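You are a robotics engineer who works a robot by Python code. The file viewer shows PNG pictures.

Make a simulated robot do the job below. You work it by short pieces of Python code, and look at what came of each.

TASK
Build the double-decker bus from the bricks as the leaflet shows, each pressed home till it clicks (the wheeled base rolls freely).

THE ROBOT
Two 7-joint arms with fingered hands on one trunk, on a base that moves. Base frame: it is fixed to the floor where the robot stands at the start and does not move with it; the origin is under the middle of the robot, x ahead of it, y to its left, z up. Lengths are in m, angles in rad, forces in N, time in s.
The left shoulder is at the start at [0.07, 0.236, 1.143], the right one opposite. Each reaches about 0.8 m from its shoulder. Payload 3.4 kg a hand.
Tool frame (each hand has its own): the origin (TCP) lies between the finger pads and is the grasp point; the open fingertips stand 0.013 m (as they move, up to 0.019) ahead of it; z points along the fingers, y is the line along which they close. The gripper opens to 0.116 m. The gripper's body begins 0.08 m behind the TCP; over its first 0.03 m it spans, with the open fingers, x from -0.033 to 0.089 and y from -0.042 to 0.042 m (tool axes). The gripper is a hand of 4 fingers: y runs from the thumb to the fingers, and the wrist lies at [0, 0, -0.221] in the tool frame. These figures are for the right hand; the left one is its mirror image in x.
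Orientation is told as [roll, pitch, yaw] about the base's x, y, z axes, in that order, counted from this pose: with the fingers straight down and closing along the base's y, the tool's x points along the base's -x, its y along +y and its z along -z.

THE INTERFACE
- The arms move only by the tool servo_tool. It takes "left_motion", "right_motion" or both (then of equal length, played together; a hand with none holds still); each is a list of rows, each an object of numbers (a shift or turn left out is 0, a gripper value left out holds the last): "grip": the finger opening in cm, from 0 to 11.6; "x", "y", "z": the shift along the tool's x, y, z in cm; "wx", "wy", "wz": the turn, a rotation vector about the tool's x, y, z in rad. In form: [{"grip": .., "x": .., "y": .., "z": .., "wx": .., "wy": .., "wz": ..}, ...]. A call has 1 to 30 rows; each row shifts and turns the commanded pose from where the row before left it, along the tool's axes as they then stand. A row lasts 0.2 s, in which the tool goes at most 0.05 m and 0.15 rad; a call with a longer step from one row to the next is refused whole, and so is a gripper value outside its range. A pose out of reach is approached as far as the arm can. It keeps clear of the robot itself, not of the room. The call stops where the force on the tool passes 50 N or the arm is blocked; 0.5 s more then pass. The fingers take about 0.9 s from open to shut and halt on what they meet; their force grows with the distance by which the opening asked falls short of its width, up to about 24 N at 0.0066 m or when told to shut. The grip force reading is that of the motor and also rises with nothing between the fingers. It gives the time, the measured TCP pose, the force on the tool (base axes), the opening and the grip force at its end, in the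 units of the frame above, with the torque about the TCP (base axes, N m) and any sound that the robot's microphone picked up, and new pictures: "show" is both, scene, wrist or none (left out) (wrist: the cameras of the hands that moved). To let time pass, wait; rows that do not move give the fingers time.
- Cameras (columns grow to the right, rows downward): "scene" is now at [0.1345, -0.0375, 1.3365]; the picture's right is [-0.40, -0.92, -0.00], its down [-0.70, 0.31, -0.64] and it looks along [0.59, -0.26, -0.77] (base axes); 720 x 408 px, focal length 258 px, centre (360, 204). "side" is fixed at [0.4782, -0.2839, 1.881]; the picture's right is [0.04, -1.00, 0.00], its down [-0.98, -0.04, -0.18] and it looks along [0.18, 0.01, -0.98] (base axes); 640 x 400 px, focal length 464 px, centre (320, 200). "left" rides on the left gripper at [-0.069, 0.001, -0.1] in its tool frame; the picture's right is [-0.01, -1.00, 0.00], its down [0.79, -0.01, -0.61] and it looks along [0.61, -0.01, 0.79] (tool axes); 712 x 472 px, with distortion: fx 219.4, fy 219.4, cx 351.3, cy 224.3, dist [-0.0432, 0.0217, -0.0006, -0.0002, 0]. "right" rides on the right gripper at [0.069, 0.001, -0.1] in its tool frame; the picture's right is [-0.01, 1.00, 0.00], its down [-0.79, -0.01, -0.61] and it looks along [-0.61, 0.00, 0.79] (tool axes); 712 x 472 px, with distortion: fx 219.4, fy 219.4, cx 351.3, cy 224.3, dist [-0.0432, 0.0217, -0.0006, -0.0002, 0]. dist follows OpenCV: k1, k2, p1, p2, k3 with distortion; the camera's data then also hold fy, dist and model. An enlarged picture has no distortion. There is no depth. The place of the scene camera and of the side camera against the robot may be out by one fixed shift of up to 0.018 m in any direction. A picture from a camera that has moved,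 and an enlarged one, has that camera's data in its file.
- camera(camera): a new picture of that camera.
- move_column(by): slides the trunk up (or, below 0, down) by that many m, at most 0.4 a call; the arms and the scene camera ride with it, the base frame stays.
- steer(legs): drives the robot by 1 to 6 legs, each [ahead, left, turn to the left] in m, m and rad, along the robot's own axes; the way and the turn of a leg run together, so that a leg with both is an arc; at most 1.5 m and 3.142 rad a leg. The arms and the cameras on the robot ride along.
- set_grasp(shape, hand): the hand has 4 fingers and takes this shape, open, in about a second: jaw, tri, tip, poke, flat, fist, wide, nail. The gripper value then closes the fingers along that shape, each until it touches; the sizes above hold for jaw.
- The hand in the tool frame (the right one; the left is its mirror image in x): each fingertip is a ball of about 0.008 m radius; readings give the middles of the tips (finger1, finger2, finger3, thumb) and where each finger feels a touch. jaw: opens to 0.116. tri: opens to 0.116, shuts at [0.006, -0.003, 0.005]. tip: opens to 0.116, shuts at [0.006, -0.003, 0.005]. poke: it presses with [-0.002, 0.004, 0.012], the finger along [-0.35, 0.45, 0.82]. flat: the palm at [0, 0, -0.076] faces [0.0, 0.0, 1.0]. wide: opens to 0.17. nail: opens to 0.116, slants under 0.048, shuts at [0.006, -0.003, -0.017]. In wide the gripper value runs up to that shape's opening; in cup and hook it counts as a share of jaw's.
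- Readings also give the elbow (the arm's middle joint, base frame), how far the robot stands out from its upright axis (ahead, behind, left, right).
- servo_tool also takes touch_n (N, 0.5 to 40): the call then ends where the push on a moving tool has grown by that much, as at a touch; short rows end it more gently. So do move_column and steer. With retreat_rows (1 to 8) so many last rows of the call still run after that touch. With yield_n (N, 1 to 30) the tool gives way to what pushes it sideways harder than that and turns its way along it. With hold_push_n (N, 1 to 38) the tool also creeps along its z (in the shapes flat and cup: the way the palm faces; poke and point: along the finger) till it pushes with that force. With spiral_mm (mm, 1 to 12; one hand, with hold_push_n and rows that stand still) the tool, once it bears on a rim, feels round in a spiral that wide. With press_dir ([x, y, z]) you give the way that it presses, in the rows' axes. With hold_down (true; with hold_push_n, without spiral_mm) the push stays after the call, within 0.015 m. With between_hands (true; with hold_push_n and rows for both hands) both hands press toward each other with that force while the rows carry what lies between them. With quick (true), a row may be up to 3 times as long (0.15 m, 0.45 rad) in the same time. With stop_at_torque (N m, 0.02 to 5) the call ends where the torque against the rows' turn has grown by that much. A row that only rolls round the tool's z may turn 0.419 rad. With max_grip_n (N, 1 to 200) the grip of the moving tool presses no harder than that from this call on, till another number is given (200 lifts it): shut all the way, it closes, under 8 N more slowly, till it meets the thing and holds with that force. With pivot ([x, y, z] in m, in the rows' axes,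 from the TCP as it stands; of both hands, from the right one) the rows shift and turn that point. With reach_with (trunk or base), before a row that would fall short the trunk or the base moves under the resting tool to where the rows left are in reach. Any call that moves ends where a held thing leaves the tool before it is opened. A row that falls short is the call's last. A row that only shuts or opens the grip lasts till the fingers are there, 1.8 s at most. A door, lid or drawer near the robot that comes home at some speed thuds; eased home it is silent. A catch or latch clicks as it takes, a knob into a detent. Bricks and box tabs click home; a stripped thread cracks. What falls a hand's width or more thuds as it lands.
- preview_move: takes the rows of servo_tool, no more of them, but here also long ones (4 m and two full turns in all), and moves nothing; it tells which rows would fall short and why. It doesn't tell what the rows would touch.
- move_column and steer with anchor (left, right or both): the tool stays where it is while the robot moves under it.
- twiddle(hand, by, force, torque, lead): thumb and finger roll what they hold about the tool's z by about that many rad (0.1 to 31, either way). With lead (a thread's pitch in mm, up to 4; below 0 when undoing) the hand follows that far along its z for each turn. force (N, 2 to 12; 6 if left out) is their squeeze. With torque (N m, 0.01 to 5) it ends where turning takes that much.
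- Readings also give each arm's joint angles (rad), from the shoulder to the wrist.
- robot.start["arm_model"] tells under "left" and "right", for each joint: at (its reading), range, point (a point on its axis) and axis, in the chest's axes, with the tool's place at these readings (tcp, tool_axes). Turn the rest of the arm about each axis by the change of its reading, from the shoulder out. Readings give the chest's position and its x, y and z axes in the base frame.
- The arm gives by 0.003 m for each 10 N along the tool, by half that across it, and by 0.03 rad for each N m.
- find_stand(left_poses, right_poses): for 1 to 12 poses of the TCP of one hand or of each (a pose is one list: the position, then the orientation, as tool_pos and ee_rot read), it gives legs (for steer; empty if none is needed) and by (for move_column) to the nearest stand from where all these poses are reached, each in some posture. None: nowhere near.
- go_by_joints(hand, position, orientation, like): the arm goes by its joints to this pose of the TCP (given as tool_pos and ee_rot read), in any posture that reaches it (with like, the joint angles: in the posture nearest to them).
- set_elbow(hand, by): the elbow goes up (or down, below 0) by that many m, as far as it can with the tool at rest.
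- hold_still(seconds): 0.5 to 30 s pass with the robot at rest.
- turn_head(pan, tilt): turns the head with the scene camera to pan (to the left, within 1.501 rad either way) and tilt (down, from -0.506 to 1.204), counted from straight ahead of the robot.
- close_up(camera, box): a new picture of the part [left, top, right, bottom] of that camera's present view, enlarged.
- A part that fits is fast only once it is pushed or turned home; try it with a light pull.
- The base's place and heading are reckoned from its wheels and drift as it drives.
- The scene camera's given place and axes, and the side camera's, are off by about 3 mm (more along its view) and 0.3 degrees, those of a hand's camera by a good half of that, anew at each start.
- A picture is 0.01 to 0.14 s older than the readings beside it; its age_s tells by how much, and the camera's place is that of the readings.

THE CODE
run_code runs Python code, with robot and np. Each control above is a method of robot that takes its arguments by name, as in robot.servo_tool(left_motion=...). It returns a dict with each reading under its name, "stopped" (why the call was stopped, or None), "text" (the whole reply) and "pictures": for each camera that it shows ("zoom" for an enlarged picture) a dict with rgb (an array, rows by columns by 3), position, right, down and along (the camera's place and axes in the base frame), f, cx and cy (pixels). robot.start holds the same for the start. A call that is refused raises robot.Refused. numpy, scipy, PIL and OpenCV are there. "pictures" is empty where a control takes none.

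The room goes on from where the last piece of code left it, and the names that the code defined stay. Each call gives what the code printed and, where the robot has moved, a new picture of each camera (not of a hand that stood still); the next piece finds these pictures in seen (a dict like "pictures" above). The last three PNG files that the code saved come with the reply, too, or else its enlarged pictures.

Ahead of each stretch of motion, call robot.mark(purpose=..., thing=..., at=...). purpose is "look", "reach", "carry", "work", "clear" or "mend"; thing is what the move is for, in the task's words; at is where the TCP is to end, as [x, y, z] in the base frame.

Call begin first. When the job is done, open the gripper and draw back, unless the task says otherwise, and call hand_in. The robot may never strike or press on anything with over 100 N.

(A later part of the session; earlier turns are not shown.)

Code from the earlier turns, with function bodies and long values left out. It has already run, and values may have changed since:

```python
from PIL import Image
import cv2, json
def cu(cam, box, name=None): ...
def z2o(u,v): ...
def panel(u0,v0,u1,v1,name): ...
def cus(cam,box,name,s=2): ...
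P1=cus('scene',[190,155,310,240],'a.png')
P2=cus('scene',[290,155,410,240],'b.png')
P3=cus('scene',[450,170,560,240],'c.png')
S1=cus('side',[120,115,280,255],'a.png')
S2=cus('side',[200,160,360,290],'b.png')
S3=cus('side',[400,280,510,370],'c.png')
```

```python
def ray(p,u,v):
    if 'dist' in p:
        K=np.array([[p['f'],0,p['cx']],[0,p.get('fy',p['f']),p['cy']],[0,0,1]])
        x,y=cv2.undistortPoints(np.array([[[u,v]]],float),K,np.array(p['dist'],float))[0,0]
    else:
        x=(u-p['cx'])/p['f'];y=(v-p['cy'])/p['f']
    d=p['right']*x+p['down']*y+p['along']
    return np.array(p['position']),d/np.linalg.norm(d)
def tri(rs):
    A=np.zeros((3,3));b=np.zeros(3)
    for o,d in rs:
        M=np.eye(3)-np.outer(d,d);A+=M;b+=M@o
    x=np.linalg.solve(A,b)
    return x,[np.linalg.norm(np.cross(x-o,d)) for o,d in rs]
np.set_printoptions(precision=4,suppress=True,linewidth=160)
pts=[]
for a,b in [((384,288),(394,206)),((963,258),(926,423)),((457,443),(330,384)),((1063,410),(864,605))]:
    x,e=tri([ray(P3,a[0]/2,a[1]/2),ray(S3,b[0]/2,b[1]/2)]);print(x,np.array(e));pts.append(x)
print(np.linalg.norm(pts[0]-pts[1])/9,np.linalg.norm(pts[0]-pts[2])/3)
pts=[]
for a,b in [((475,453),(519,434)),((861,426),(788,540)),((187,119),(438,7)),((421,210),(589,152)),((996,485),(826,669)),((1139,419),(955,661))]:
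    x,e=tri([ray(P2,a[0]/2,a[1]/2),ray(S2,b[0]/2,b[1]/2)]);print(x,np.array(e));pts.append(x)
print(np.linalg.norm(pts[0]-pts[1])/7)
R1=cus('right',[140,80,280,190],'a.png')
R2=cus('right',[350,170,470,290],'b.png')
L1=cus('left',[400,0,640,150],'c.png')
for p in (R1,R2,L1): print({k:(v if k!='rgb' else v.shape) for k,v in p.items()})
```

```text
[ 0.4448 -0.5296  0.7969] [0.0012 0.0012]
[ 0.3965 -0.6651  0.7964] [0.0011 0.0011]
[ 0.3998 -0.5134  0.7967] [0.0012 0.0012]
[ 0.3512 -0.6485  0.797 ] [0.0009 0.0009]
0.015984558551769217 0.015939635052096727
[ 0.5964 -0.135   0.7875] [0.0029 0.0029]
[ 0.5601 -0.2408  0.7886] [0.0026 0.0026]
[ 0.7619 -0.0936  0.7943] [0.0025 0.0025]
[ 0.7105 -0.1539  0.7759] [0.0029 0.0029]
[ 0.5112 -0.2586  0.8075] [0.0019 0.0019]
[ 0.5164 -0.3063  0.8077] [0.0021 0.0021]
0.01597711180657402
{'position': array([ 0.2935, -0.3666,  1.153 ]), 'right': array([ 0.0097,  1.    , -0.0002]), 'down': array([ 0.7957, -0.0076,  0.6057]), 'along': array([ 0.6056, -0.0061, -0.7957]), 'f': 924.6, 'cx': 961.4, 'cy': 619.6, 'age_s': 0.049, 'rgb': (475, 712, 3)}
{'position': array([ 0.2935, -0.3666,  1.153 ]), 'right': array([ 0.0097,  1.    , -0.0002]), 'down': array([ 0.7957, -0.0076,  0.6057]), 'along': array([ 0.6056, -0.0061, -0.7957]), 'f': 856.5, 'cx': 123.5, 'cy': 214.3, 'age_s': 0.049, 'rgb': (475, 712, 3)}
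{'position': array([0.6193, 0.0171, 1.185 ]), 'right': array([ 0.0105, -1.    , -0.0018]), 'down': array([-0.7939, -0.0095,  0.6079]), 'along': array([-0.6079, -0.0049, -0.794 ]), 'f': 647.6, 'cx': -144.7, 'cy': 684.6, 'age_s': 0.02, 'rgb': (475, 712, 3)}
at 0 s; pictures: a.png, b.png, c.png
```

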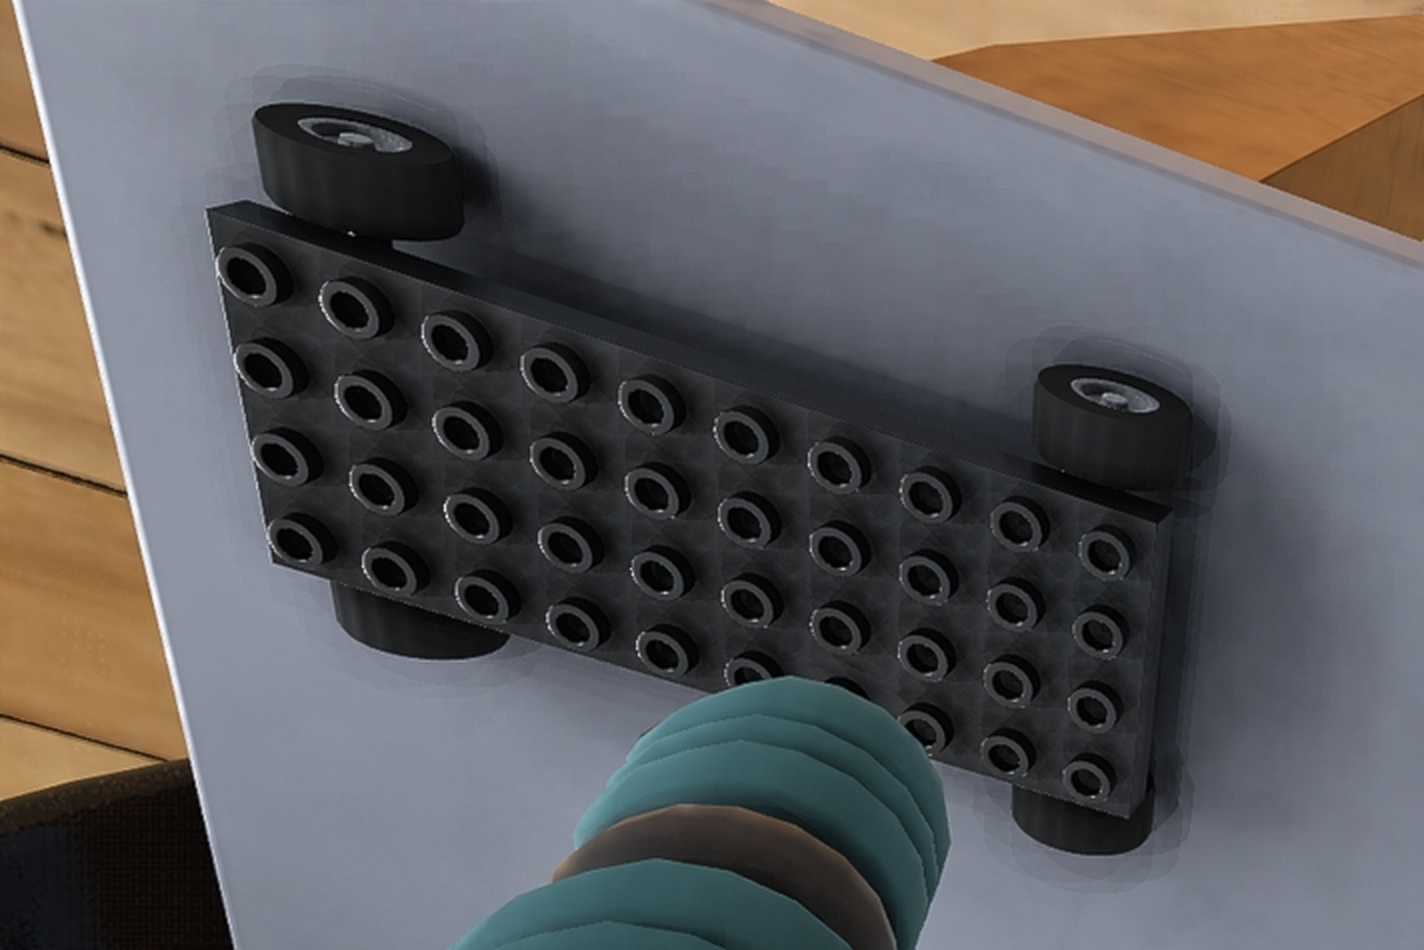

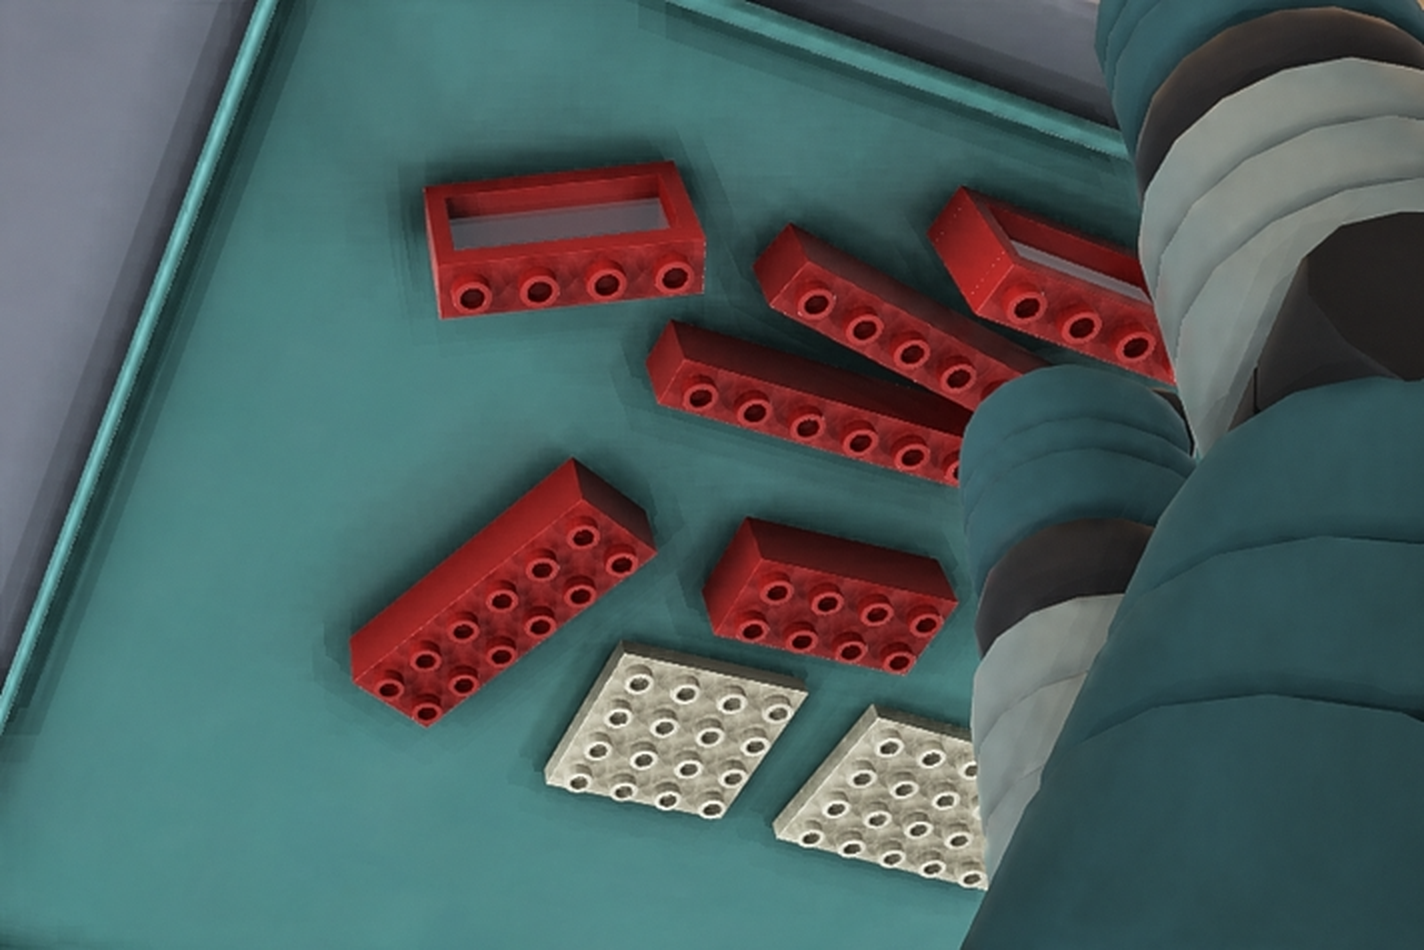

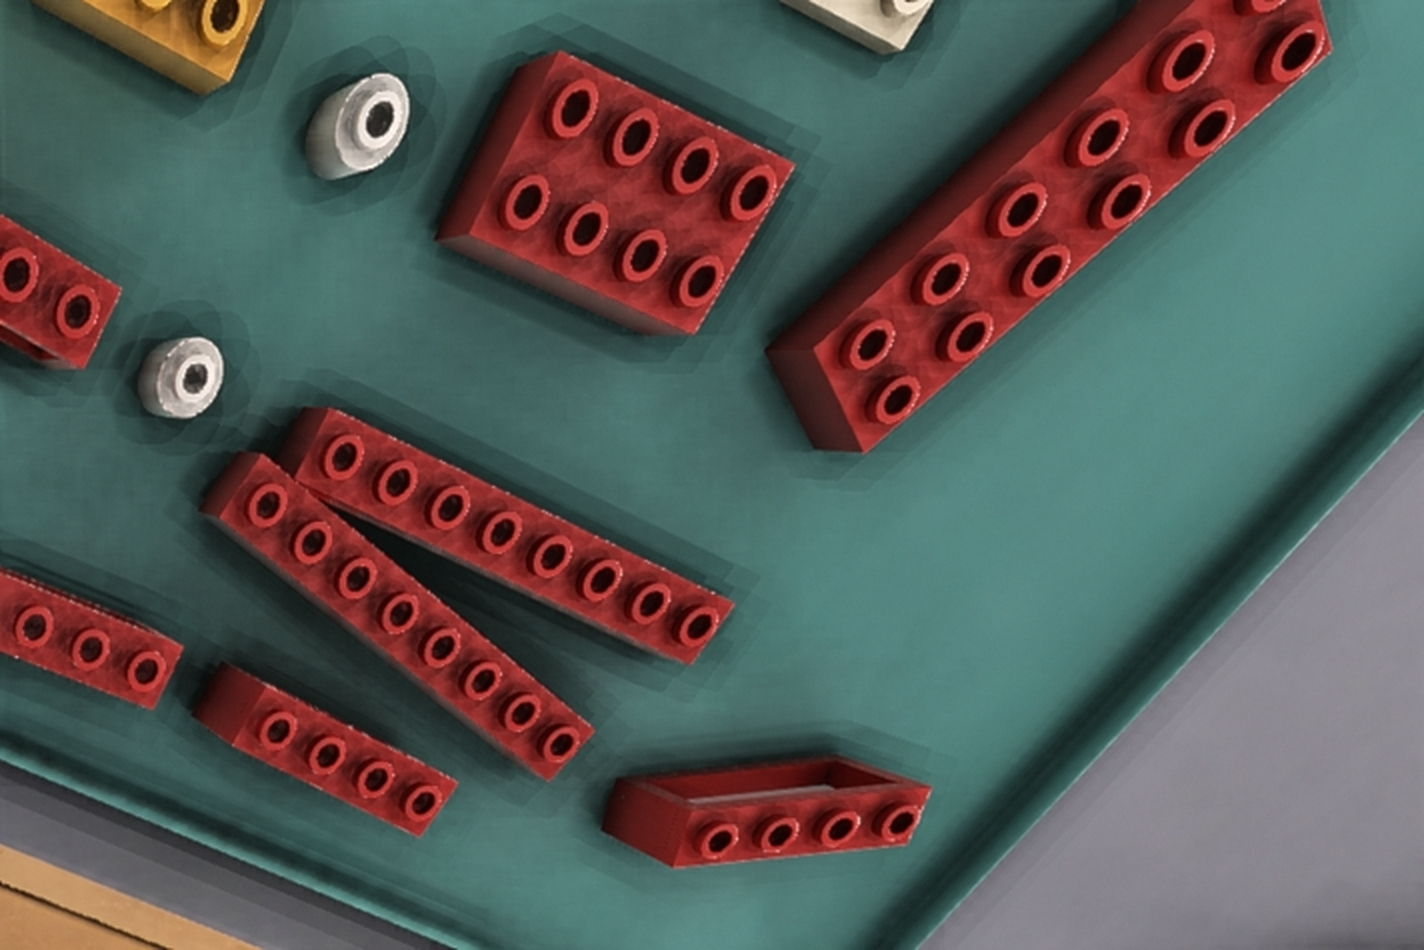

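```python
lib = r'''
import numpy as np, cv2
from PIL import Image
from scipy.spatial.transform import Rotation as Rot
from scipy.optimize import least_squares
from scipy import ndimage as ndi
PITCH=0.016
def Rz(a): 
    c,s=np.cos(a),np.sin(a); return np.array([[c,-s,0],[s,c,0],[0,0,1.]])
def RV(v): return Rot.from_rotvec(v).as_matrix()
def mkT(R,p):
    T=np.eye(4);T[:3,:3]=R;T[:3,3]=p;return T
def inv(T): return mkT(T[:3,:3].T,-T[:3,:3].T@T[:3,3])
def ap(T,P): return np.asarray(P)@T[:3,:3].T+T[:3,3]
R0=np.diag([-1.,1,-1])
def toolT(r,h):
    return mkT(Rot.from_euler('xyz',r[h+'_ee_rot']).as_matrix()@R0,np.array(r[h+'_tool_pos']))
def camT(p):
    R=np.stack([p['right'],p['down'],p['along']],1).astype(float)
    U,_,V=np.linalg.svd(R)
    return mkT(U@V,np.array(p['position'],float))
def dT(c): return mkT(RV(c[3:6]),c[:3])
PIXOFF=0.5
def projT(p,Tc,P):
    Q=ap(inv(Tc),P); 
    z=np.maximum(Q[...,2],1e-4)
    x=Q[...,0]/z; y=Q[...,1]/z
    if 'dist' in p:
        k1,k2,p1,p2,k3=p['dist']; r2=x*x+y*y; d=1+k1*r2+k2*r2*r2+k3*r2**3
        x,y=x*d+2*p1*x*y+p2*(r2+2*x*x), y*d+p1*(r2+2*y*y)+2*p2*x*y
    return np.stack([p['f']*x+p['cx']-PIXOFF,p.get('fy',p['f'])*y+p['cy']-PIXOFF],-1)
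def rayT(p,Tc,u,v):
    u=u+PIXOFF;v=v+PIXOFF
    if 'dist' in p:
        K=np.array([[p['f'],0,p['cx']],[0,p.get('fy',p['f']),p['cy']],[0,0,1]])
        x,y=cv2.undistortPoints(np.array([[[u,v]]],float),K,np.array(p['dist'],float))[0,0]
    else:
        x=(u-p['cx'])/p['f'];y=(v-p['cy'])/p['f']
    d=Tc[:3,:3]@np.array([x,y,1.])
    return Tc[:3,3],d/np.linalg.norm(d)
def onz(p,Tc,u,v,z):
    o,d=rayT(p,Tc,u,v); return o+d*(z-o[2])/d[2]
def rect(p,Tc,T,x0,x1,y0,y1,res,z=0,img=None):
    xs=np.arange(x0,x1+res/2,res);ys=np.arange(y0,y1+res/2,res)
    X,Y=np.meshgrid(xs,ys)
    uv=projT(p,Tc,ap(T,np.stack([X,Y,0*X+z],-1))).astype(np.float32)
    return cv2.remap(p['rgb'] if img is None else img,uv[...,0],uv[...,1],cv2.INTER_CUBIC,borderMode=cv2.BORDER_CONSTANT)
'''
open('lib.py','w').write(lib); exec(lib)
F1=cus('scene',[425,95,545,195],'a.png')
F2=cus('scene',[150,80,285,170],'b.png')
Tc=camT(R1)
o=onz(R1,Tc,1104/2,553/2,0.797); o2=onz(R1,Tc,248/2,274/2,0.797); print(o,o2,np.linalg.norm(o-o2)/9)
a=np.arctan2(*(o2-o)[[1,0]])
im=rect(R1,Tc,mkT(Rz(a),o),-0.02,0.165,-0.03,0.08,0.00015)
Image.fromarray(im[::-1]).save('c.png')
```

```text
[ 0.4005 -0.5221  0.797 ] [ 0.3518 -0.6572  0.797 ] 0.015960480816436473
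at 0 s; pictures: a.png, b.png, c.png
```

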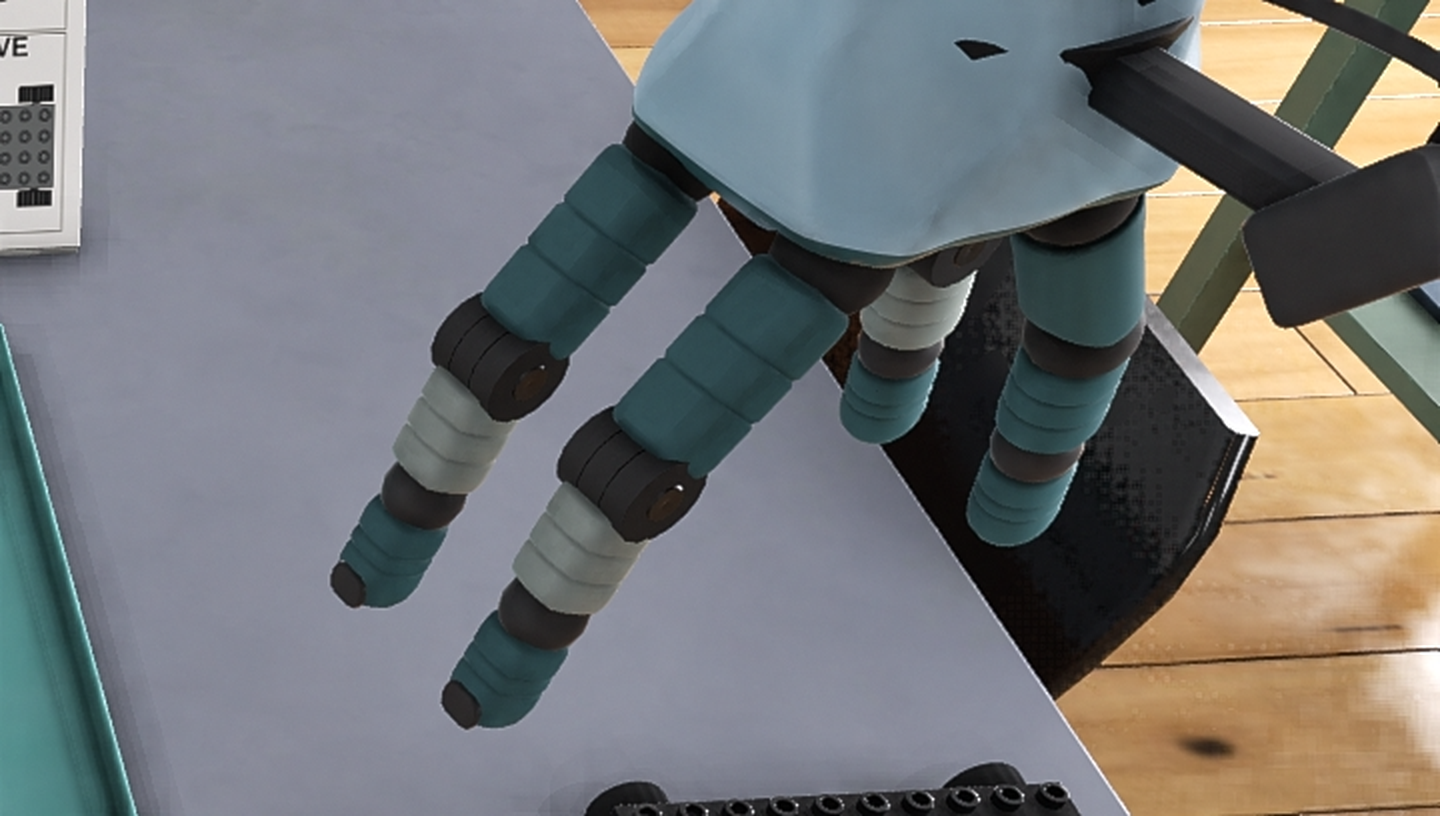

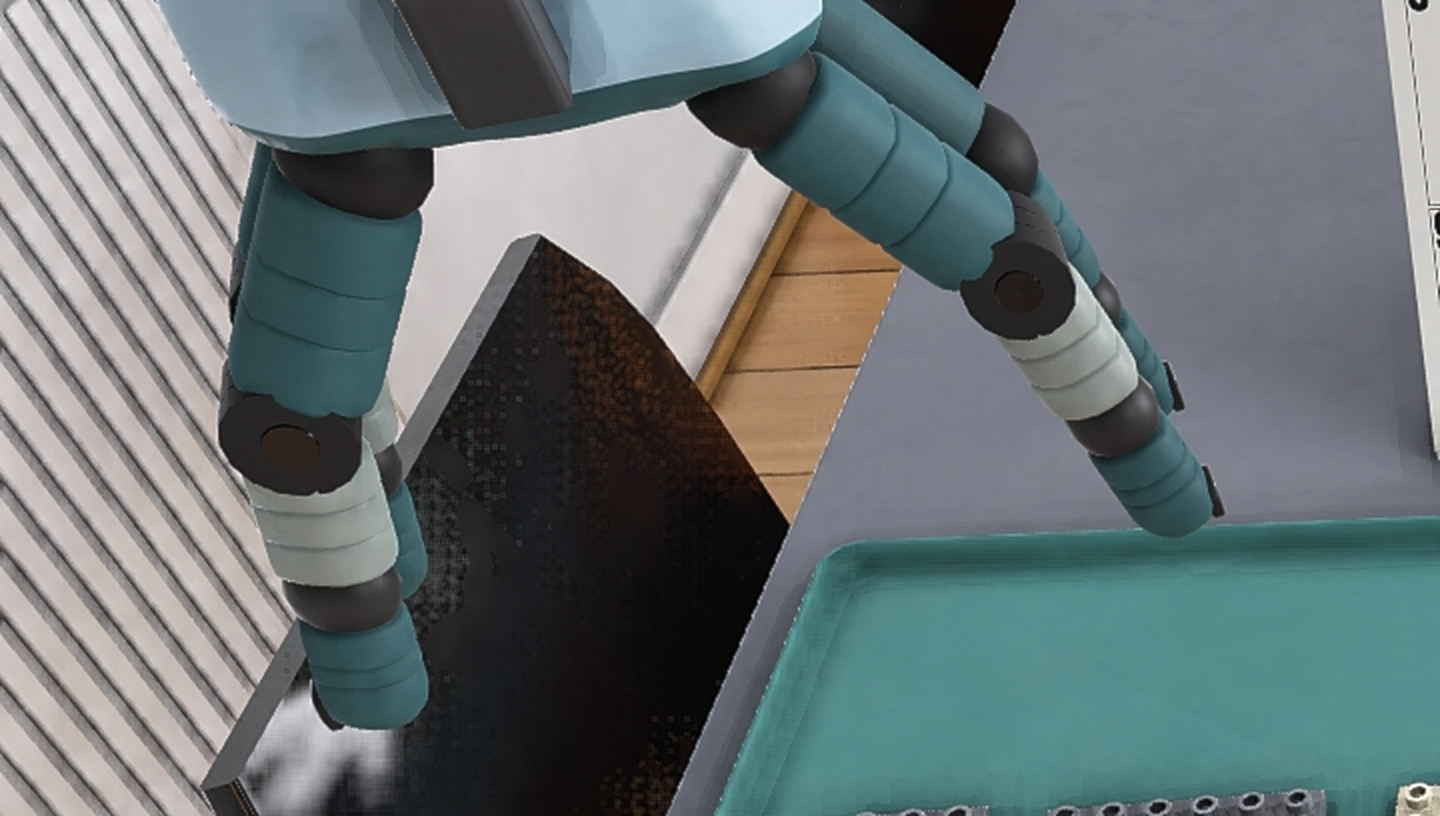

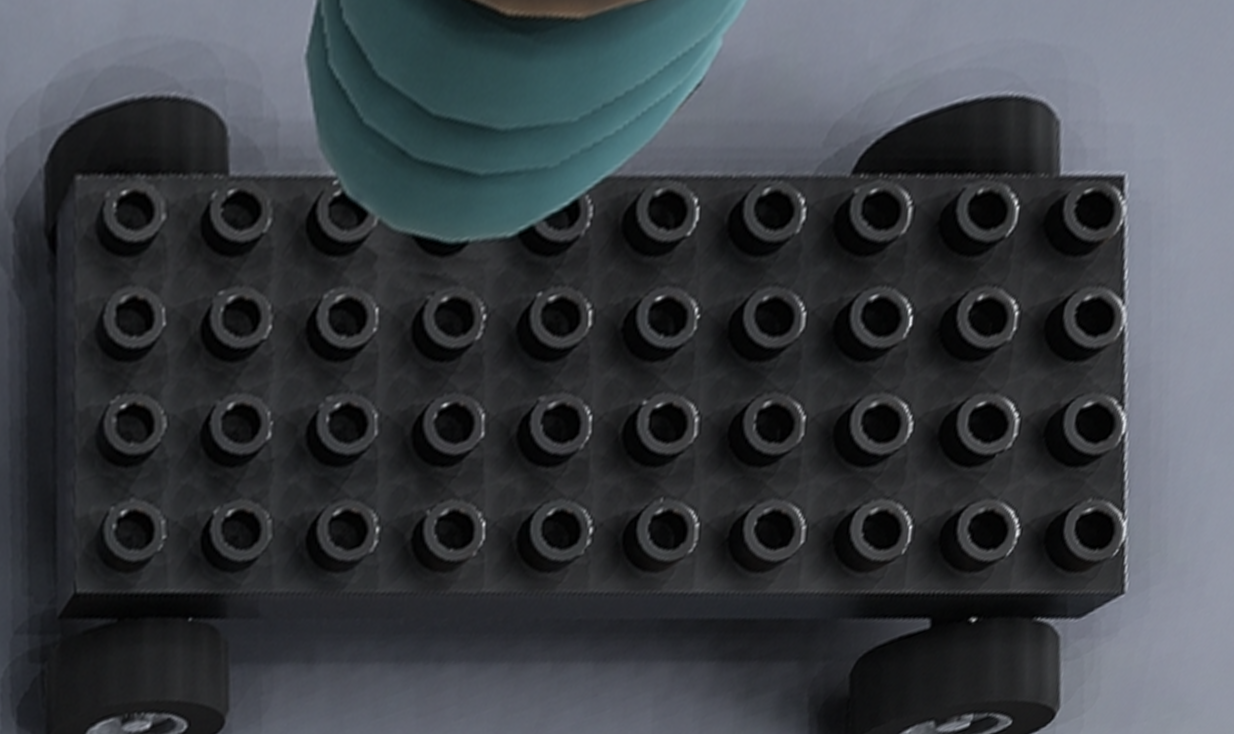

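```python
lib2 = r'''
RI,RO,SH=0.00305,0.0047,0.0045
BH=0.0192; PH=0.0064
def studs_local(n,m):
    return np.array([[(i-(n-1)/2)*PITCH,(j-(m-1)/2)*PITCH,0] for i in range(n) for j in range(m)])
_res=0.0002
_g=np.arange(-27,28)*_res; _R=np.hypot(*np.meshgrid(_g,_g))
_tm=ndi.gaussian_filter(np.where(_R<RI,0.,np.where(_R<RO,1.,0.55)),1.2).astype(np.float32)
_mk=((_R<RO+0.0006)&(_R>0.0015)).astype(np.float32)
def gray(p):
    if 'g' not in p:
        a=p['rgb'].astype(np.float32); p['g']=(0.6*a[...,0]+0.3*a[...,1]+0.1*a[...,2])
    return p['g']
_an=np.linspace(0,2*np.pi,40,endpoint=False)
def find_stud(p,Tc,T,c,search=0.002):
    """T: frame with z=0 at stud tops; c: local centre. returns local xy found, ncc, edge rms"""
    h,w=p['rgb'].shape[:2]
    ring=np.array(c)+np.stack([np.cos(_an),np.sin(_an),0*_an],1)*(RO+0.0003)
    Pw=ap(T,ring)
    if (ap(inv(Tc),Pw)[:,2]<0.02).any(): return None
    uv=projT(p,Tc,Pw)
    if uv.min()<1 or uv[:,0].max()>w-2 or uv[:,1].max()>h-2: return None
    n=int(round(search/_res)); e=(27+n)*_res
    im=rect(p,Tc,T,c[0]-e,c[0]+e,c[1]-e,c[1]+e,_res,z=c[2],img=gray(p))
    s=cv2.matchTemplate(im,_tm,cv2.TM_CCOEFF_NORMED,mask=_mk); s=np.nan_to_num(s,nan=-1,posinf=-1,neginf=-1)
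    k=np.unravel_index(np.argmax(s),s.shape); ncc=s[k]
    cx,cy=k[1]+27.,k[0]+27.
    ims=ndi.gaussian_filter(im,0.8)
    rms=9
    for it in range(2):
        A=[];b=[];W=[]
        for kk,(r0,sg) in enumerate(((RI,1),(RO,-1))):
            rr=r0/_res+np.arange(-4,4.01,0.5)
            X=cx+np.cos(_an)[:,None]*rr;Y=cy+np.sin(_an)[:,None]*rr
            pr=ndi.map_coordinates(ims,[Y,X],order=1,mode='nearest')
            g=sg*(pr[:,2:]-pr[:,:-2]); rm=rr[1:-1]
            for a in range(len(_an)):
                j=np.argmax(g[a])
                if j==0 or j==g.shape[1]-1 or g[a,j]<=0: continue
                d=g[a,j-1]-2*g[a,j]+g[a,j+1]
                r=rm[j]+(0.25*(g[a,j-1]-g[a,j+1])/d if d<0 else 0)
                A.append([np.cos(_an[a]),np.sin(_an[a]),kk==0,kk==1]);b.append(r-r0/_res);W.append(g[a,j])
        if len(b)<25: return None
        A=np.array(A,float);b=np.array(b);W=np.array(W); W=np.minimum(W/np.percentile(W,60),1.)
        w2=W.copy()
        for _ in range(4):
            x=np.linalg.lstsq(np.vstack([A*w2[:,None],[[0,0,.3,0],[0,0,0,.3]]]),np.r_[b*w2,0,0],rcond=None)[0]
            e_=b-A@x; w2=W/np.sqrt(1+(e_/0.7)**2)
        cx+=x[0];cy+=x[1]; rms=np.sqrt(np.sum((W*e_)**2)/np.sum(W**2))*_res
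    xy=np.array([c[0]-e+cx*_res,c[1]-e+cy*_res,c[2]])
    return xy,ncc,rms,(x[2]*_res+RI,x[3]*_res+RO)
def detect(p,Tc,T,S,search=0.002,thr=0.55,maxrms=0.0003):
    out=[]
    for k,c in enumerate(S):
        r=find_stud(p,Tc,T,c,search)
        if r is None or r[1]<thr or r[2]>maxrms: continue
        out.append((k,projT(p,Tc,ap(T,r[0])),r[1],r[2],r[0]-c,r[3]))
    return out
'''
open('lib2.py','w').write(lib2); exec(lib2)
# name: n,m,height,picture,(first stud, last stud of far row)
lab={'G44':(4,4,PH,P1,[(509,153),(659,142),(478,257),(634,245)]),
'G46':(6,4,PH,P1,[(774,141),(1020,125),(750,245),(1007,227)]),
'C46':(6,4,PH,P1,[(1146,119),(1388,107),(1131,219),(1382,210)]),
'W1':(4,1,2*BH,P1,[(373,328),(543,316)]),'O1':(1,1,BH,P1,[(708,352)]),
'Q1':(2,2,BH,P1,[(857,304),(909,301),(848,344),(902,341)]),
'Y24':(4,2,BH,P1,[(1043,293),(1203,286),(1038,330),(1197,324)]),'O2':(1,1,BH,P1,[(1337,320)]),
'Q2':(2,2,BH,P1,[(356,470),(412,467),(337,513),(396,511)]),
'B26a':(6,2,BH,P1,[(555,467),(840,448),(543,512),(831,490)]),
'W2':(4,1,2*BH,P1,[(971,427),(1141,425)]),'O3':(1,1,BH,P1,[(1284,457)]),
'W3':(4,1,2*BH,P1,[(247,642),(436,626)]),'Q3':(2,2,BH,P1,[(629,616),(689,612),(615,663),(676,660)]),
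'W4':(4,1,2*BH,P1,[(820,596),(1002,591)]),'W5':(4,1,2*BH,P1,[(1141,591),(1322,575)]),
'C44':(4,4,PH,P2,[(545,108),(687,97),(552,208),(701,195)]),
'B24':(4,2,BH,P2,[(507,277),(663,264),(511,314),(668,300)]),
'B26b':(6,2,BH,P2,[(821,280),(892,110),(872,290),(940,120)]),
'La':(8,1,BH,P2,[(475,453),(861,426)]),'Lb':(8,1,BH,P2,[(433,494),(824,527)]),
'W6':(4,1,2*BH,P2,[(514,566),(693,562)]),'W7':(4,1,2*BH,P2,[(996,485),(1139,419)]),
'base':(10,4,0.0282,P3,[(384,288),(963,258),(457,443),(1063,410)])}
ZT=0.7643
parts={}
for k,(n,m,h,p,uv) in lab.items():
    Q=np.array([onz(p,camT(p),u/2-.25,v/2-.25,ZT+h+SH) for u,v in uv])
    c=Q.mean(0); d=(Q[1]-Q[0]+(Q[3]-Q[2] if len(Q)>2 else 0)) if len(Q)>1 else np.array([-.34,-.94,0])
    parts[k]=dict(n=n,m=m,h=h,x=c[0],y=c[1],z=c[2],a=np.arctan2(d[1],d[0]))
    print(k,c,round(np.degrees(parts[k]['a']),1), np.linalg.norm(Q[1]-Q[0])/(n-1) if n>1 else '')
def partT(q): return mkT(Rz(q['a']),[q['x'],q['y'],q['z']])
pics0=[]
for cam,boxes in {'scene':[[190,160,310,228],[195,180,315,248],[290,155,410,223],[290,175,410,243],[445,172,565,240]],
 'side':[[125,115,232,182],[125,165,232,232],[215,145,322,212],[180,200,287,267],[250,185,357,252],[245,220,352,287],[400,288,507,355]],
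 'right':[[148,92,272,175],[355,180,474,259],[355,220,474,299]],
 'left':[[215,0,350,90],[320,0,455,90],[330,50,465,140],[430,0,565,90],[430,60,565,150],[520,0,655,90],[590,140,712,222]]}.items():
    for b in boxes:
        p=cu(cam,b); p['cam']=cam; pics0.append(p)
print(len(pics0))
Image.fromarray(pics0[-1]['rgb']).save('a.png')
```

```text
G44 [0.8231 0.0873 0.7752] -107.3 0.01606495795655013
G46 [ 0.7887 -0.0083  0.7752] -108.0 0.01605598496519551
C46 [ 0.7493 -0.1226  0.7752] -110.1 0.016075898473050697
W1 [0.7432 0.1163 0.8072] -108.0 0.016095740821688756
O1 [0.7223 0.0544 0.788 ] -109.9 
Q1 [0.714  0.0051 0.788 ] -109.2 0.015614486970008248
Y24 [ 0.6905 -0.0632  0.788 ] -110.4 0.01619797004534368
O2 [ 0.6592 -0.1221  0.788 ] -109.9 
Q2 [0.7056 0.1494 0.788 ] -110.4 0.015762234518940946
B26a [0.6734 0.0657 0.788 ] -108.2 0.01613769859069384
W2 [ 0.6334 -0.0345  0.8072] -112.8 0.01592628931680856
O3 [ 0.6133 -0.092   0.788 ] -109.9 
W3 [0.6373 0.1545 0.8072] -107.5 0.016039338461747103
Q3 [0.6203 0.084  0.788 ] -109.5 0.016137199630187195
W4 [0.5905 0.0146 0.8072] -111.7 0.016062540107584487
W5 [ 0.5596 -0.0647  0.8072] -107.2 0.015989979283393945
C44 [ 0.7124 -0.2205  0.7752] -106.8 0.01590343290045969
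B24 [ 0.646  -0.1851  0.788 ] -106.8 0.016029646662652077
B26b [ 0.6461 -0.2845  0.788 ] -40.5 0.01612996533071353
La [ 0.5795 -0.1857  0.788 ] -108.4 0.016039704109004457
Lb [ 0.5596 -0.1652  0.788 ] -119.8 0.0160304830514272
W6 [ 0.53   -0.1483  0.8072] -112.1 0.0160408127513397
W7 [ 0.515  -0.281   0.8072] -83.5 0.015998277540372422
base [ 0.3985 -0.588   0.797 ] -109.8 0.01592570078059621
22
at 0 s; pictures: a.png
```

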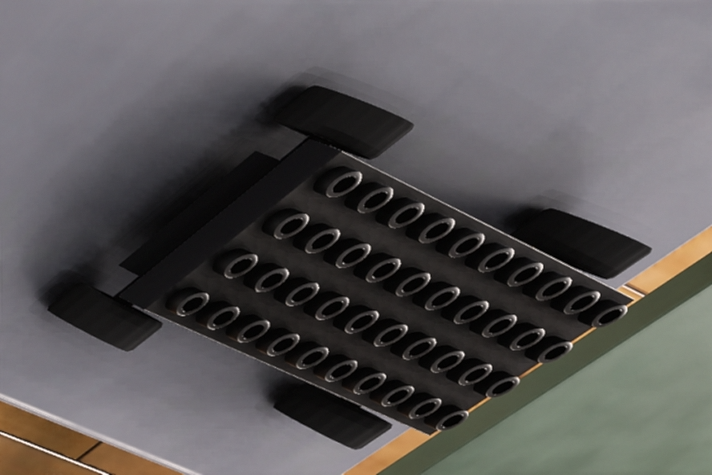

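```python
import time
def nccmap(p,Tc,T,c,search):
    h,w=p['rgb'].shape[:2]
    Pw=ap(T,np.array([c]))
    if ap(inv(Tc),Pw)[0,2]<0.02: return None
    uv=projT(p,Tc,Pw)[0]
    if uv.min()<5 or uv[0]>w-5 or uv[1]>h-5: return None
    n=int(round(search/_res)); e=(27+n)*_res
    im=rect(p,Tc,T,c[0]-e,c[0]+e,c[1]-e,c[1]+e,_res,z=c[2],img=gray(p))
    return np.clip(np.nan_to_num(cv2.matchTemplate(im,_tm,cv2.TM_CCOEFF_NORMED,mask=_mk),nan=0,posinf=0,neginf=0),-1,1)
t=time.time()
CC={c:np.zeros(6) for c in ('scene','side','left','right')}
for cam in CC:
    acc=0
    for p in pics0:
        if p['cam']!=cam: continue
        for k,q in parts.items():
            for c in ap(partT(q),studs_local(q['n'],q['m'])):
                s=nccmap(p,camT(p),np.eye(4),c,0.016)
                if s is not None: acc=acc+ndi.maximum_filter(np.maximum(s,0)**3,9)
    acc=ndi.gaussian_filter(acc,2)
    k=np.unravel_index(np.argmax(acc),acc.shape); sh=np.array([k[1]-80,k[0]-80,0])*_res
    print(cam,sh,acc.max(),time.time()-t)
    Tc=camT([p for p in pics0 if p['cam']==cam][0])
    CC[cam][:3]=-Tc[:3,:3].T@sh
def CT(p): return camT(p)@dT(CC[p['cam']])
def gather(search):
    obs=[]
    for ip,p in enumerate(pics0):
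        for k,q in parts.items():
            S=studs_local(q['n'],q['m'])
            for o in detect(p,CT(p),partT(q),S,search): obs.append((ip,k,S[o[0]],o[1],o[2],o[3],o[5]))
    return obs
obs=gather(0.004);print(len(obs),time.time()-t, np.median([o[6] for o in obs],0))
```

```text
scene [ 0.0002 -0.0002  0.    ] 239.36823 7.0305140018463135
side [-0.0032 -0.005   0.    ] 121.33593 11.609139204025269
left [ 0.0078 -0.0084  0.    ] 83.744705 14.202699661254883
right [ 0.0002 -0.0108  0.    ] 86.0206 16.774558782577515
894 25.414470434188843 [0.0029 0.0047]
at 0 s; pictures: none, as the robot has not moved
```

```python
names=list(parts); cams=['scene','side','left','right']
def bundle(obs,verbose=True):
    x0=np.r_[np.concatenate([CC[c] for c in cams]),[parts['B24']['z'],parts['W1']['z'],parts['C44']['z'],parts['base']['z']],np.concatenate([[parts[k]['x'],parts[k]['y'],parts[k]['a']] for k in names])]
    zi={k:(3 if k=='base' else 2 if parts[k]['h']==PH else 0 if parts[k]['h']==BH else 1) for k in names}
    ip=np.array([o[0] for o in obs]); ki=np.array([names.index(o[1]) for o in obs]); L=np.array([o[2] for o in obs]); UV=np.array([o[3] for o in obs]); Z=np.array([zi[o[1]] for o in obs])
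    def f(x,raw=False):
        pp=x[28:].reshape(-1,3)[ki]; c,s=np.cos(pp[:,2]),np.sin(pp[:,2])
        P=np.stack([pp[:,0]+c*L[:,0]-s*L[:,1],pp[:,1]+s*L[:,0]+c*L[:,1],x[24:28][Z]],1)
        r=np.zeros((len(obs),2))
        for i,p in enumerate(pics0):
            m=ip==i
            if m.any(): j=cams.index(p['cam']); r[m]=projT(p,camT(p)@dT(x[6*j:6*j+6]),P[m])-UV[m]
        if raw: return r
        pri=np.r_[x[0:3]/.01,x[3:6]/.005,x[6:9]/.01,x[9:12]/.005,x[12:15]/.002,x[15:18]/.004,x[18:21]/.002,x[21:24]/.004,(x[28:].reshape(-1,3)[:,2]-x0[28:].reshape(-1,3)[:,2])/1]
        return np.r_[r.ravel()/0.6,pri]
    s=least_squares(f,x0,loss='soft_l1',x_scale=0.001); x=s.x
    for j,c in enumerate(cams): CC[c]=x[6*j:6*j+6].copy()
    for i,k in enumerate(names): parts[k].update(x=x[28+3*i],y=x[29+3*i],a=x[30+3*i],z=x[24+zi[k]])
    r=f(x,True); e=np.hypot(*r.T)
    if verbose:
        for c in cams: 
            m=np.array([pics0[i]['cam']==c for i in ip]); print(c,CC[c],m.sum(),np.median(e[m]),np.percentile(e[m],90))
        print(x[24:28])
    return e
e=bundle(obs); obs=gather(0.0012); e=bundle(obs); obs=[o for o,ee in zip(obs,e) if ee<2]; e=bundle(obs)
for k,q in parts.items(): print(k,np.array([q['x'],q['y'],q['z']]),round(np.degrees(q['a']),2),sum(o[1]==k for o in obs))
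for c in cams:
    p=[p for p in pics0 if p['cam']==c][0]; print(c,CT(p)[:3,3]-p['position'])
```

```text
scene [ 0.0051 -0.0056  0.0053  0.0004  0.0013  0.0014] 347 0.06729832882926717 0.12936740157449847
side [ 0.0078 -0.0039 -0.0053  0.0027 -0.0024  0.0005] 285 0.08943747610002661 0.15564478822395478
left [ 0.0005  0.0017  0.0018 -0.0023 -0.0007  0.0019] 133 0.134079419390076 0.31511432682447615
right [ 0.0012  0.0017  0.0009 -0.0034  0.0019 -0.0001] 129 0.1143559818854459 0.2046703876942395
[0.7892 0.8084 0.7764 0.7971]
scene [ 0.0051 -0.0056  0.0053  0.0004  0.0013  0.0014] 350 0.07040666338826647 0.13420390141911082
side [ 0.0078 -0.0038 -0.0053  0.0027 -0.0024  0.0005] 284 0.09500004584842259 0.16466479130662792
left [ 0.0005  0.0017  0.0018 -0.0023 -0.0007  0.0019] 132 0.14028098489543397 0.33587273129112616
right [ 0.0012  0.0017  0.001  -0.0034  0.0019 -0.0001] 129 0.12142787156291025 0.20974962812314416
[0.7892 0.8084 0.7764 0.7971]
scene [ 0.0051 -0.0056  0.0053  0.0004  0.0013  0.0014] 350 0.07040665970558127 0.1342038966509524
side [ 0.0078 -0.0038 -0.0053  0.0027 -0.0024  0.0005] 284 0.09500005807603296 0.16466480245926296
left [ 0.0005  0.0017  0.0018 -0.0023 -0.0007  0.0019] 132 0.14028089428510093 0.3358728420241329
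right [ 0.0012  0.0017  0.001  -0.0034  0.0019 -0.0001] 129 0.12142787983727413 0.20974963180195072
[0.7892 0.8084 0.7764 0.7971]
G44 [0.8269 0.0779 0.7764] -107.41 33
G46 [ 0.7926 -0.0174  0.7764] -107.49 55
C46 [ 0.7527 -0.1314  0.7764] -110.26 81
W1 [0.7471 0.1065 0.8084] -108.0 13
O1 [0.7259 0.0453 0.7892] -109.89 4
Q1 [ 0.7175 -0.0039  0.7892] -108.83 14
Y24 [ 0.694  -0.0721  0.7892] -109.42 35
O2 [ 0.6624 -0.1304  0.7892] -109.89 6
Q2 [0.7096 0.1401 0.7892] -111.25 13
B26a [0.6775 0.0568 0.7892] -108.46 43
W2 [ 0.6378 -0.0434  0.8084] -112.91 22
O3 [ 0.6167 -0.1004  0.7892] -109.89 6
W3 [0.6414 0.145  0.8084] -108.05 16
Q3 [0.6243 0.0749 0.7892] -109.7 14
W4 [0.5946 0.0056 0.8084] -111.93 21
W5 [ 0.5638 -0.0734  0.8084] -107.61 23
C44 [ 0.7162 -0.2293  0.7764] -106.74 57
B24 [ 0.6501 -0.1937  0.7892] -106.24 56
B26b [ 0.6496 -0.2929  0.7892] -40.73 69
La [ 0.5835 -0.1943  0.7892] -108.78 58
Lb [ 0.5637 -0.1737  0.7892] -119.5 52
W6 [ 0.5339 -0.1567  0.8084] -111.63 26
W7 [ 0.5184 -0.2889  0.8084] -83.57 20
base [ 0.4026 -0.5966  0.7971] -109.78 158
scene [ 0.005  -0.0078 -0.0005]
side [ 0.0031 -0.0077  0.0059]
left [-0.0025 -0.0005 -0.0004]
right [0.0019 0.0012 0.0003]
at 0 s; pictures: none, as the robot has not moved
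```

```python
# leaflet plane from the scene/side corners
Lp=cu('scene',[280,28,420,133]); Lp['cam']='scene'
Ls=cu('side',[270,0,500,140]); Ls['cam']='side'
cs=[((150,396),(27,216)),((580,377),(455,376)),((588,24),(609,79))]
Cn=[tri([rayT(Lp,CT(Lp),*a),rayT(Ls,CT(Ls),*b)]) for a,b in cs]
for c in Cn: print(c)
A,B,C=[c[0] for c in Cn]
ex=(B-A)/np.linalg.norm(B-A); ey=(C-B); ey-=ex*(ey@ex); Hh=np.linalg.norm(ey); ey/=Hh; Wd=np.linalg.norm(B-A)
TL=mkT(np.stack([ex,ey,np.cross(ex,ey)],1),A); print(Wd,Hh)
def look(cam,P,pad=3,minw=0):
    p0=dict(seen[cam]) if 'seen' in globals() and cam in seen else dict(robot.start['pictures'][cam]); p0['cam']=cam
    uv=projT(p0,CT(p0),P); lo=uv.min(0)-pad; hi=uv.max(0)+pad
    h,w=p0['rgb'].shape[:2]
    p=cu(cam,[max(0,lo[0]),max(0,lo[1]),min(w,hi[0]),min(h,hi[1])]); p['cam']=cam
    return p
def lpanel(ix,iy,cam):
    x0=Wd*(0.02+0.24*ix);x1=x0+Wd*0.24; y0=Hh*(0.02+0.287*(2-iy)); y1=y0+Hh*0.287
    P=ap(TL,[[x0,y0,0],[x1,y0,0],[x0,y1,0],[x1,y1,0]])
    ims=[]
    for k in range(3):
        p=look(cam,P,pad=1+0.37*k)
        ims.append(rect(p,CT(p),TL,x0,x1,y0,y1,0.0001)[::-1].astype(float))
    return np.mean(ims,0).astype(np.uint8)
im5=lpanel(0,1,'scene'); Image.fromarray(im5).save('a.png')
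im8=lpanel(3,1,'scene'); im9=lpanel(0,2,'scene');Image.fromarray(im8).save('b.png');Image.fromarray(im9).save('c.png')
```

```text
(array([ 1.0017, -0.1626,  0.7659]), [np.float64(0.0009720074814701097), np.float64(0.0009720074814700859)])
(array([ 0.8626, -0.5597,  0.7656]), [np.float64(0.00038439589653071164), np.float64(0.00038439589653075474)])
(array([ 1.0041, -0.6095,  1.0256]), [np.float64(8.029108678507685e-05), np.float64(8.029108678548228e-05)])
0.4208083341192607 0.30014793454125693
at 0 s; pictures: a.png, b.png, c.png
```

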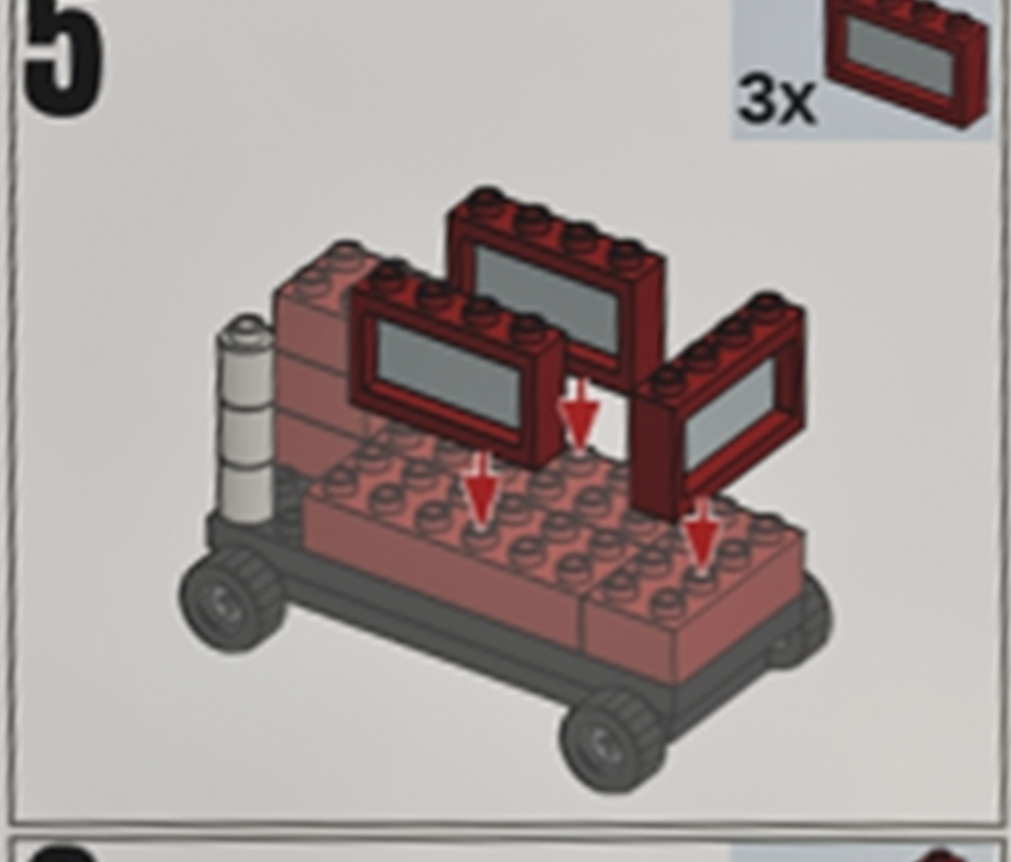

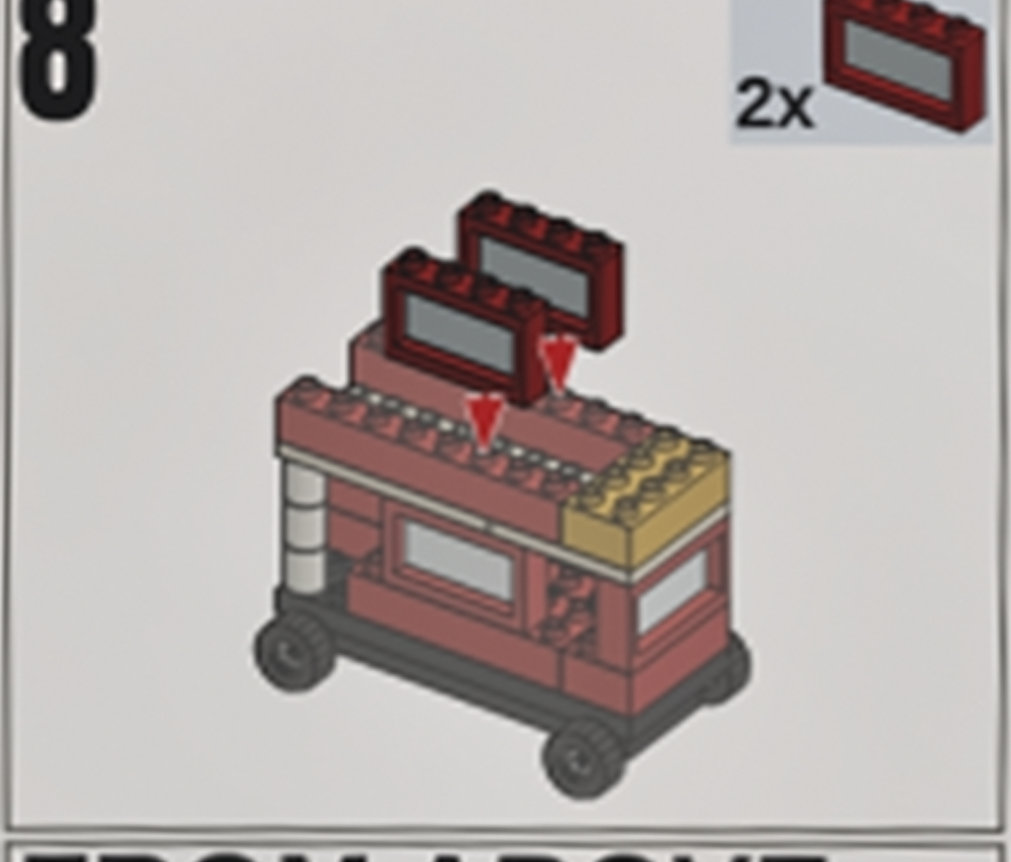

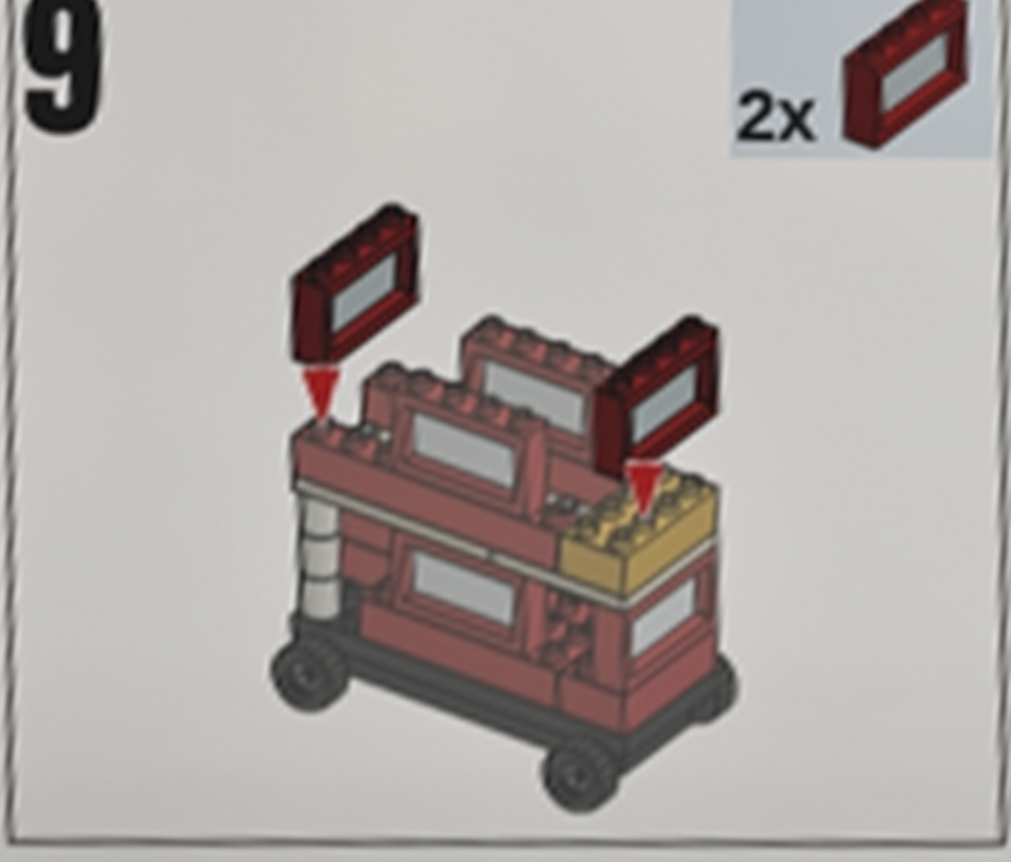

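```python
for p in (P1,P2,P3): p['cam']='scene'
for p in (S1,S2,S3): p['cam']='side'
R1['cam']='right';R2['cam']='right';L1['cam']='left'
TB=partT(parts['base'])
def t2(pa,a,pb,b): 
    x,e=tri([rayT(pa,CT(pa),a[0]/2-.25,a[1]/2-.25),rayT(pb,CT(pb),b[0]/2-.25,b[1]/2-.25)]); return x,e
for a,b in [((489,574),(1113,397)),((1033,543),(354,138)),((431,483),(1173,511)),((1103,445),(206,209)),((1084,468),(246,200))]:
    x,e=t2(P3,a,R1,b); print(ap(inv(TB),x),x[2],e[0])
x,e=tri([rayT(P3,CT(P3),1343/2,692/2),rayT(dict(robot.start['pictures']['right']),CT(dict(robot.start['pictures']['right'],cam='right')),120,47)]);print('corner',x,e)
sd=dict(robot.start['pictures']['side'],cam='side'); sc=dict(robot.start['pictures']['scene'],cam='scene')
im=rect(sd,CT(sd),mkT(Rz(np.radians(-110)),[0,0,0.7625]),-0.65,0.75,0.1,1.2,0.001)[::-1].copy()
for v in np.arange(-0.6,0.75,0.1):
    u=int((v+0.65)*1000); cv2.line(im,(u,0),(u,1100),(255,255,0),1); cv2.putText(im,'%.1f'%v,(u+2,12),0,0.45,(255,255,0))
for v in np.arange(0.1,1.2,0.1):
    u=int((1.2-v)*1000); cv2.line(im,(0,u),(1400,u),(255,255,0),1); cv2.putText(im,'%.1f'%v,(2,u-2),0,0.45,(255,255,0))
Image.fromarray(im).save('a.png')
TT=mkT(Rz(np.radians(-110)),[0,0,0])
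for k,q in parts.items(): print(k,ap(inv(TT),[q['x'],q['y'],0])[:2],round(np.degrees(q['a'])+110,1))
```

```text
[-0.0646 -0.0456 -0.0223] 0.7747598428282803 7.401370148746927e-05
[ 0.0658 -0.0453 -0.0229] 0.7741195367079693 0.00011824191116649843
[-0.0847 -0.0379  0.0036] 0.8006307468181998 0.0002980069219861663
[ 0.0796 -0.0316 -0.0045] 0.7925155688811484 1.892517853969154e-05
[ 0.078  -0.0327 -0.0115] 0.7855162920816128 0.00023599378052635152
corner [ 0.2819 -0.6874  0.7614] [np.float64(0.00038187087294745903), np.float64(0.00038187087294762524)]
G44 [-0.356   0.7504] 2.6
G46 [-0.2548  0.7507] 2.5
C46 [-0.134   0.7523] -0.3
W1 [-0.3556  0.6656] 2.0
O1 [-0.2909  0.6666] 0.1
Q1 [-0.2417  0.6756] 1.2
Y24 [-0.1696  0.6768] 0.6
O2 [-0.104   0.6671] 0.1
Q2 [-0.3744  0.6188] -1.3
B26a [-0.285   0.6172] 1.5
W2 [-0.1773  0.6141] -2.9
O3 [-0.1166  0.6139] 0.1
W3 [-0.3556  0.5531] 2.0
Q3 [-0.284   0.5611] 0.3
W4 [-0.2086  0.5569] -1.9
W5 [-0.1238  0.5549] 2.4
C44 [-0.0294  0.7514] 3.3
B24 [-0.0403  0.6772] 3.8
B26b [0.0531 0.7106] 69.3
La [-0.0169  0.6147] 1.2
Lb [-0.0296  0.5892] -9.5
W6 [-0.0353  0.5553] -1.6
W7 [0.0942 0.5859] 26.4
base [0.4229 0.5824] 0.2
at 0 s; pictures: a.png
```

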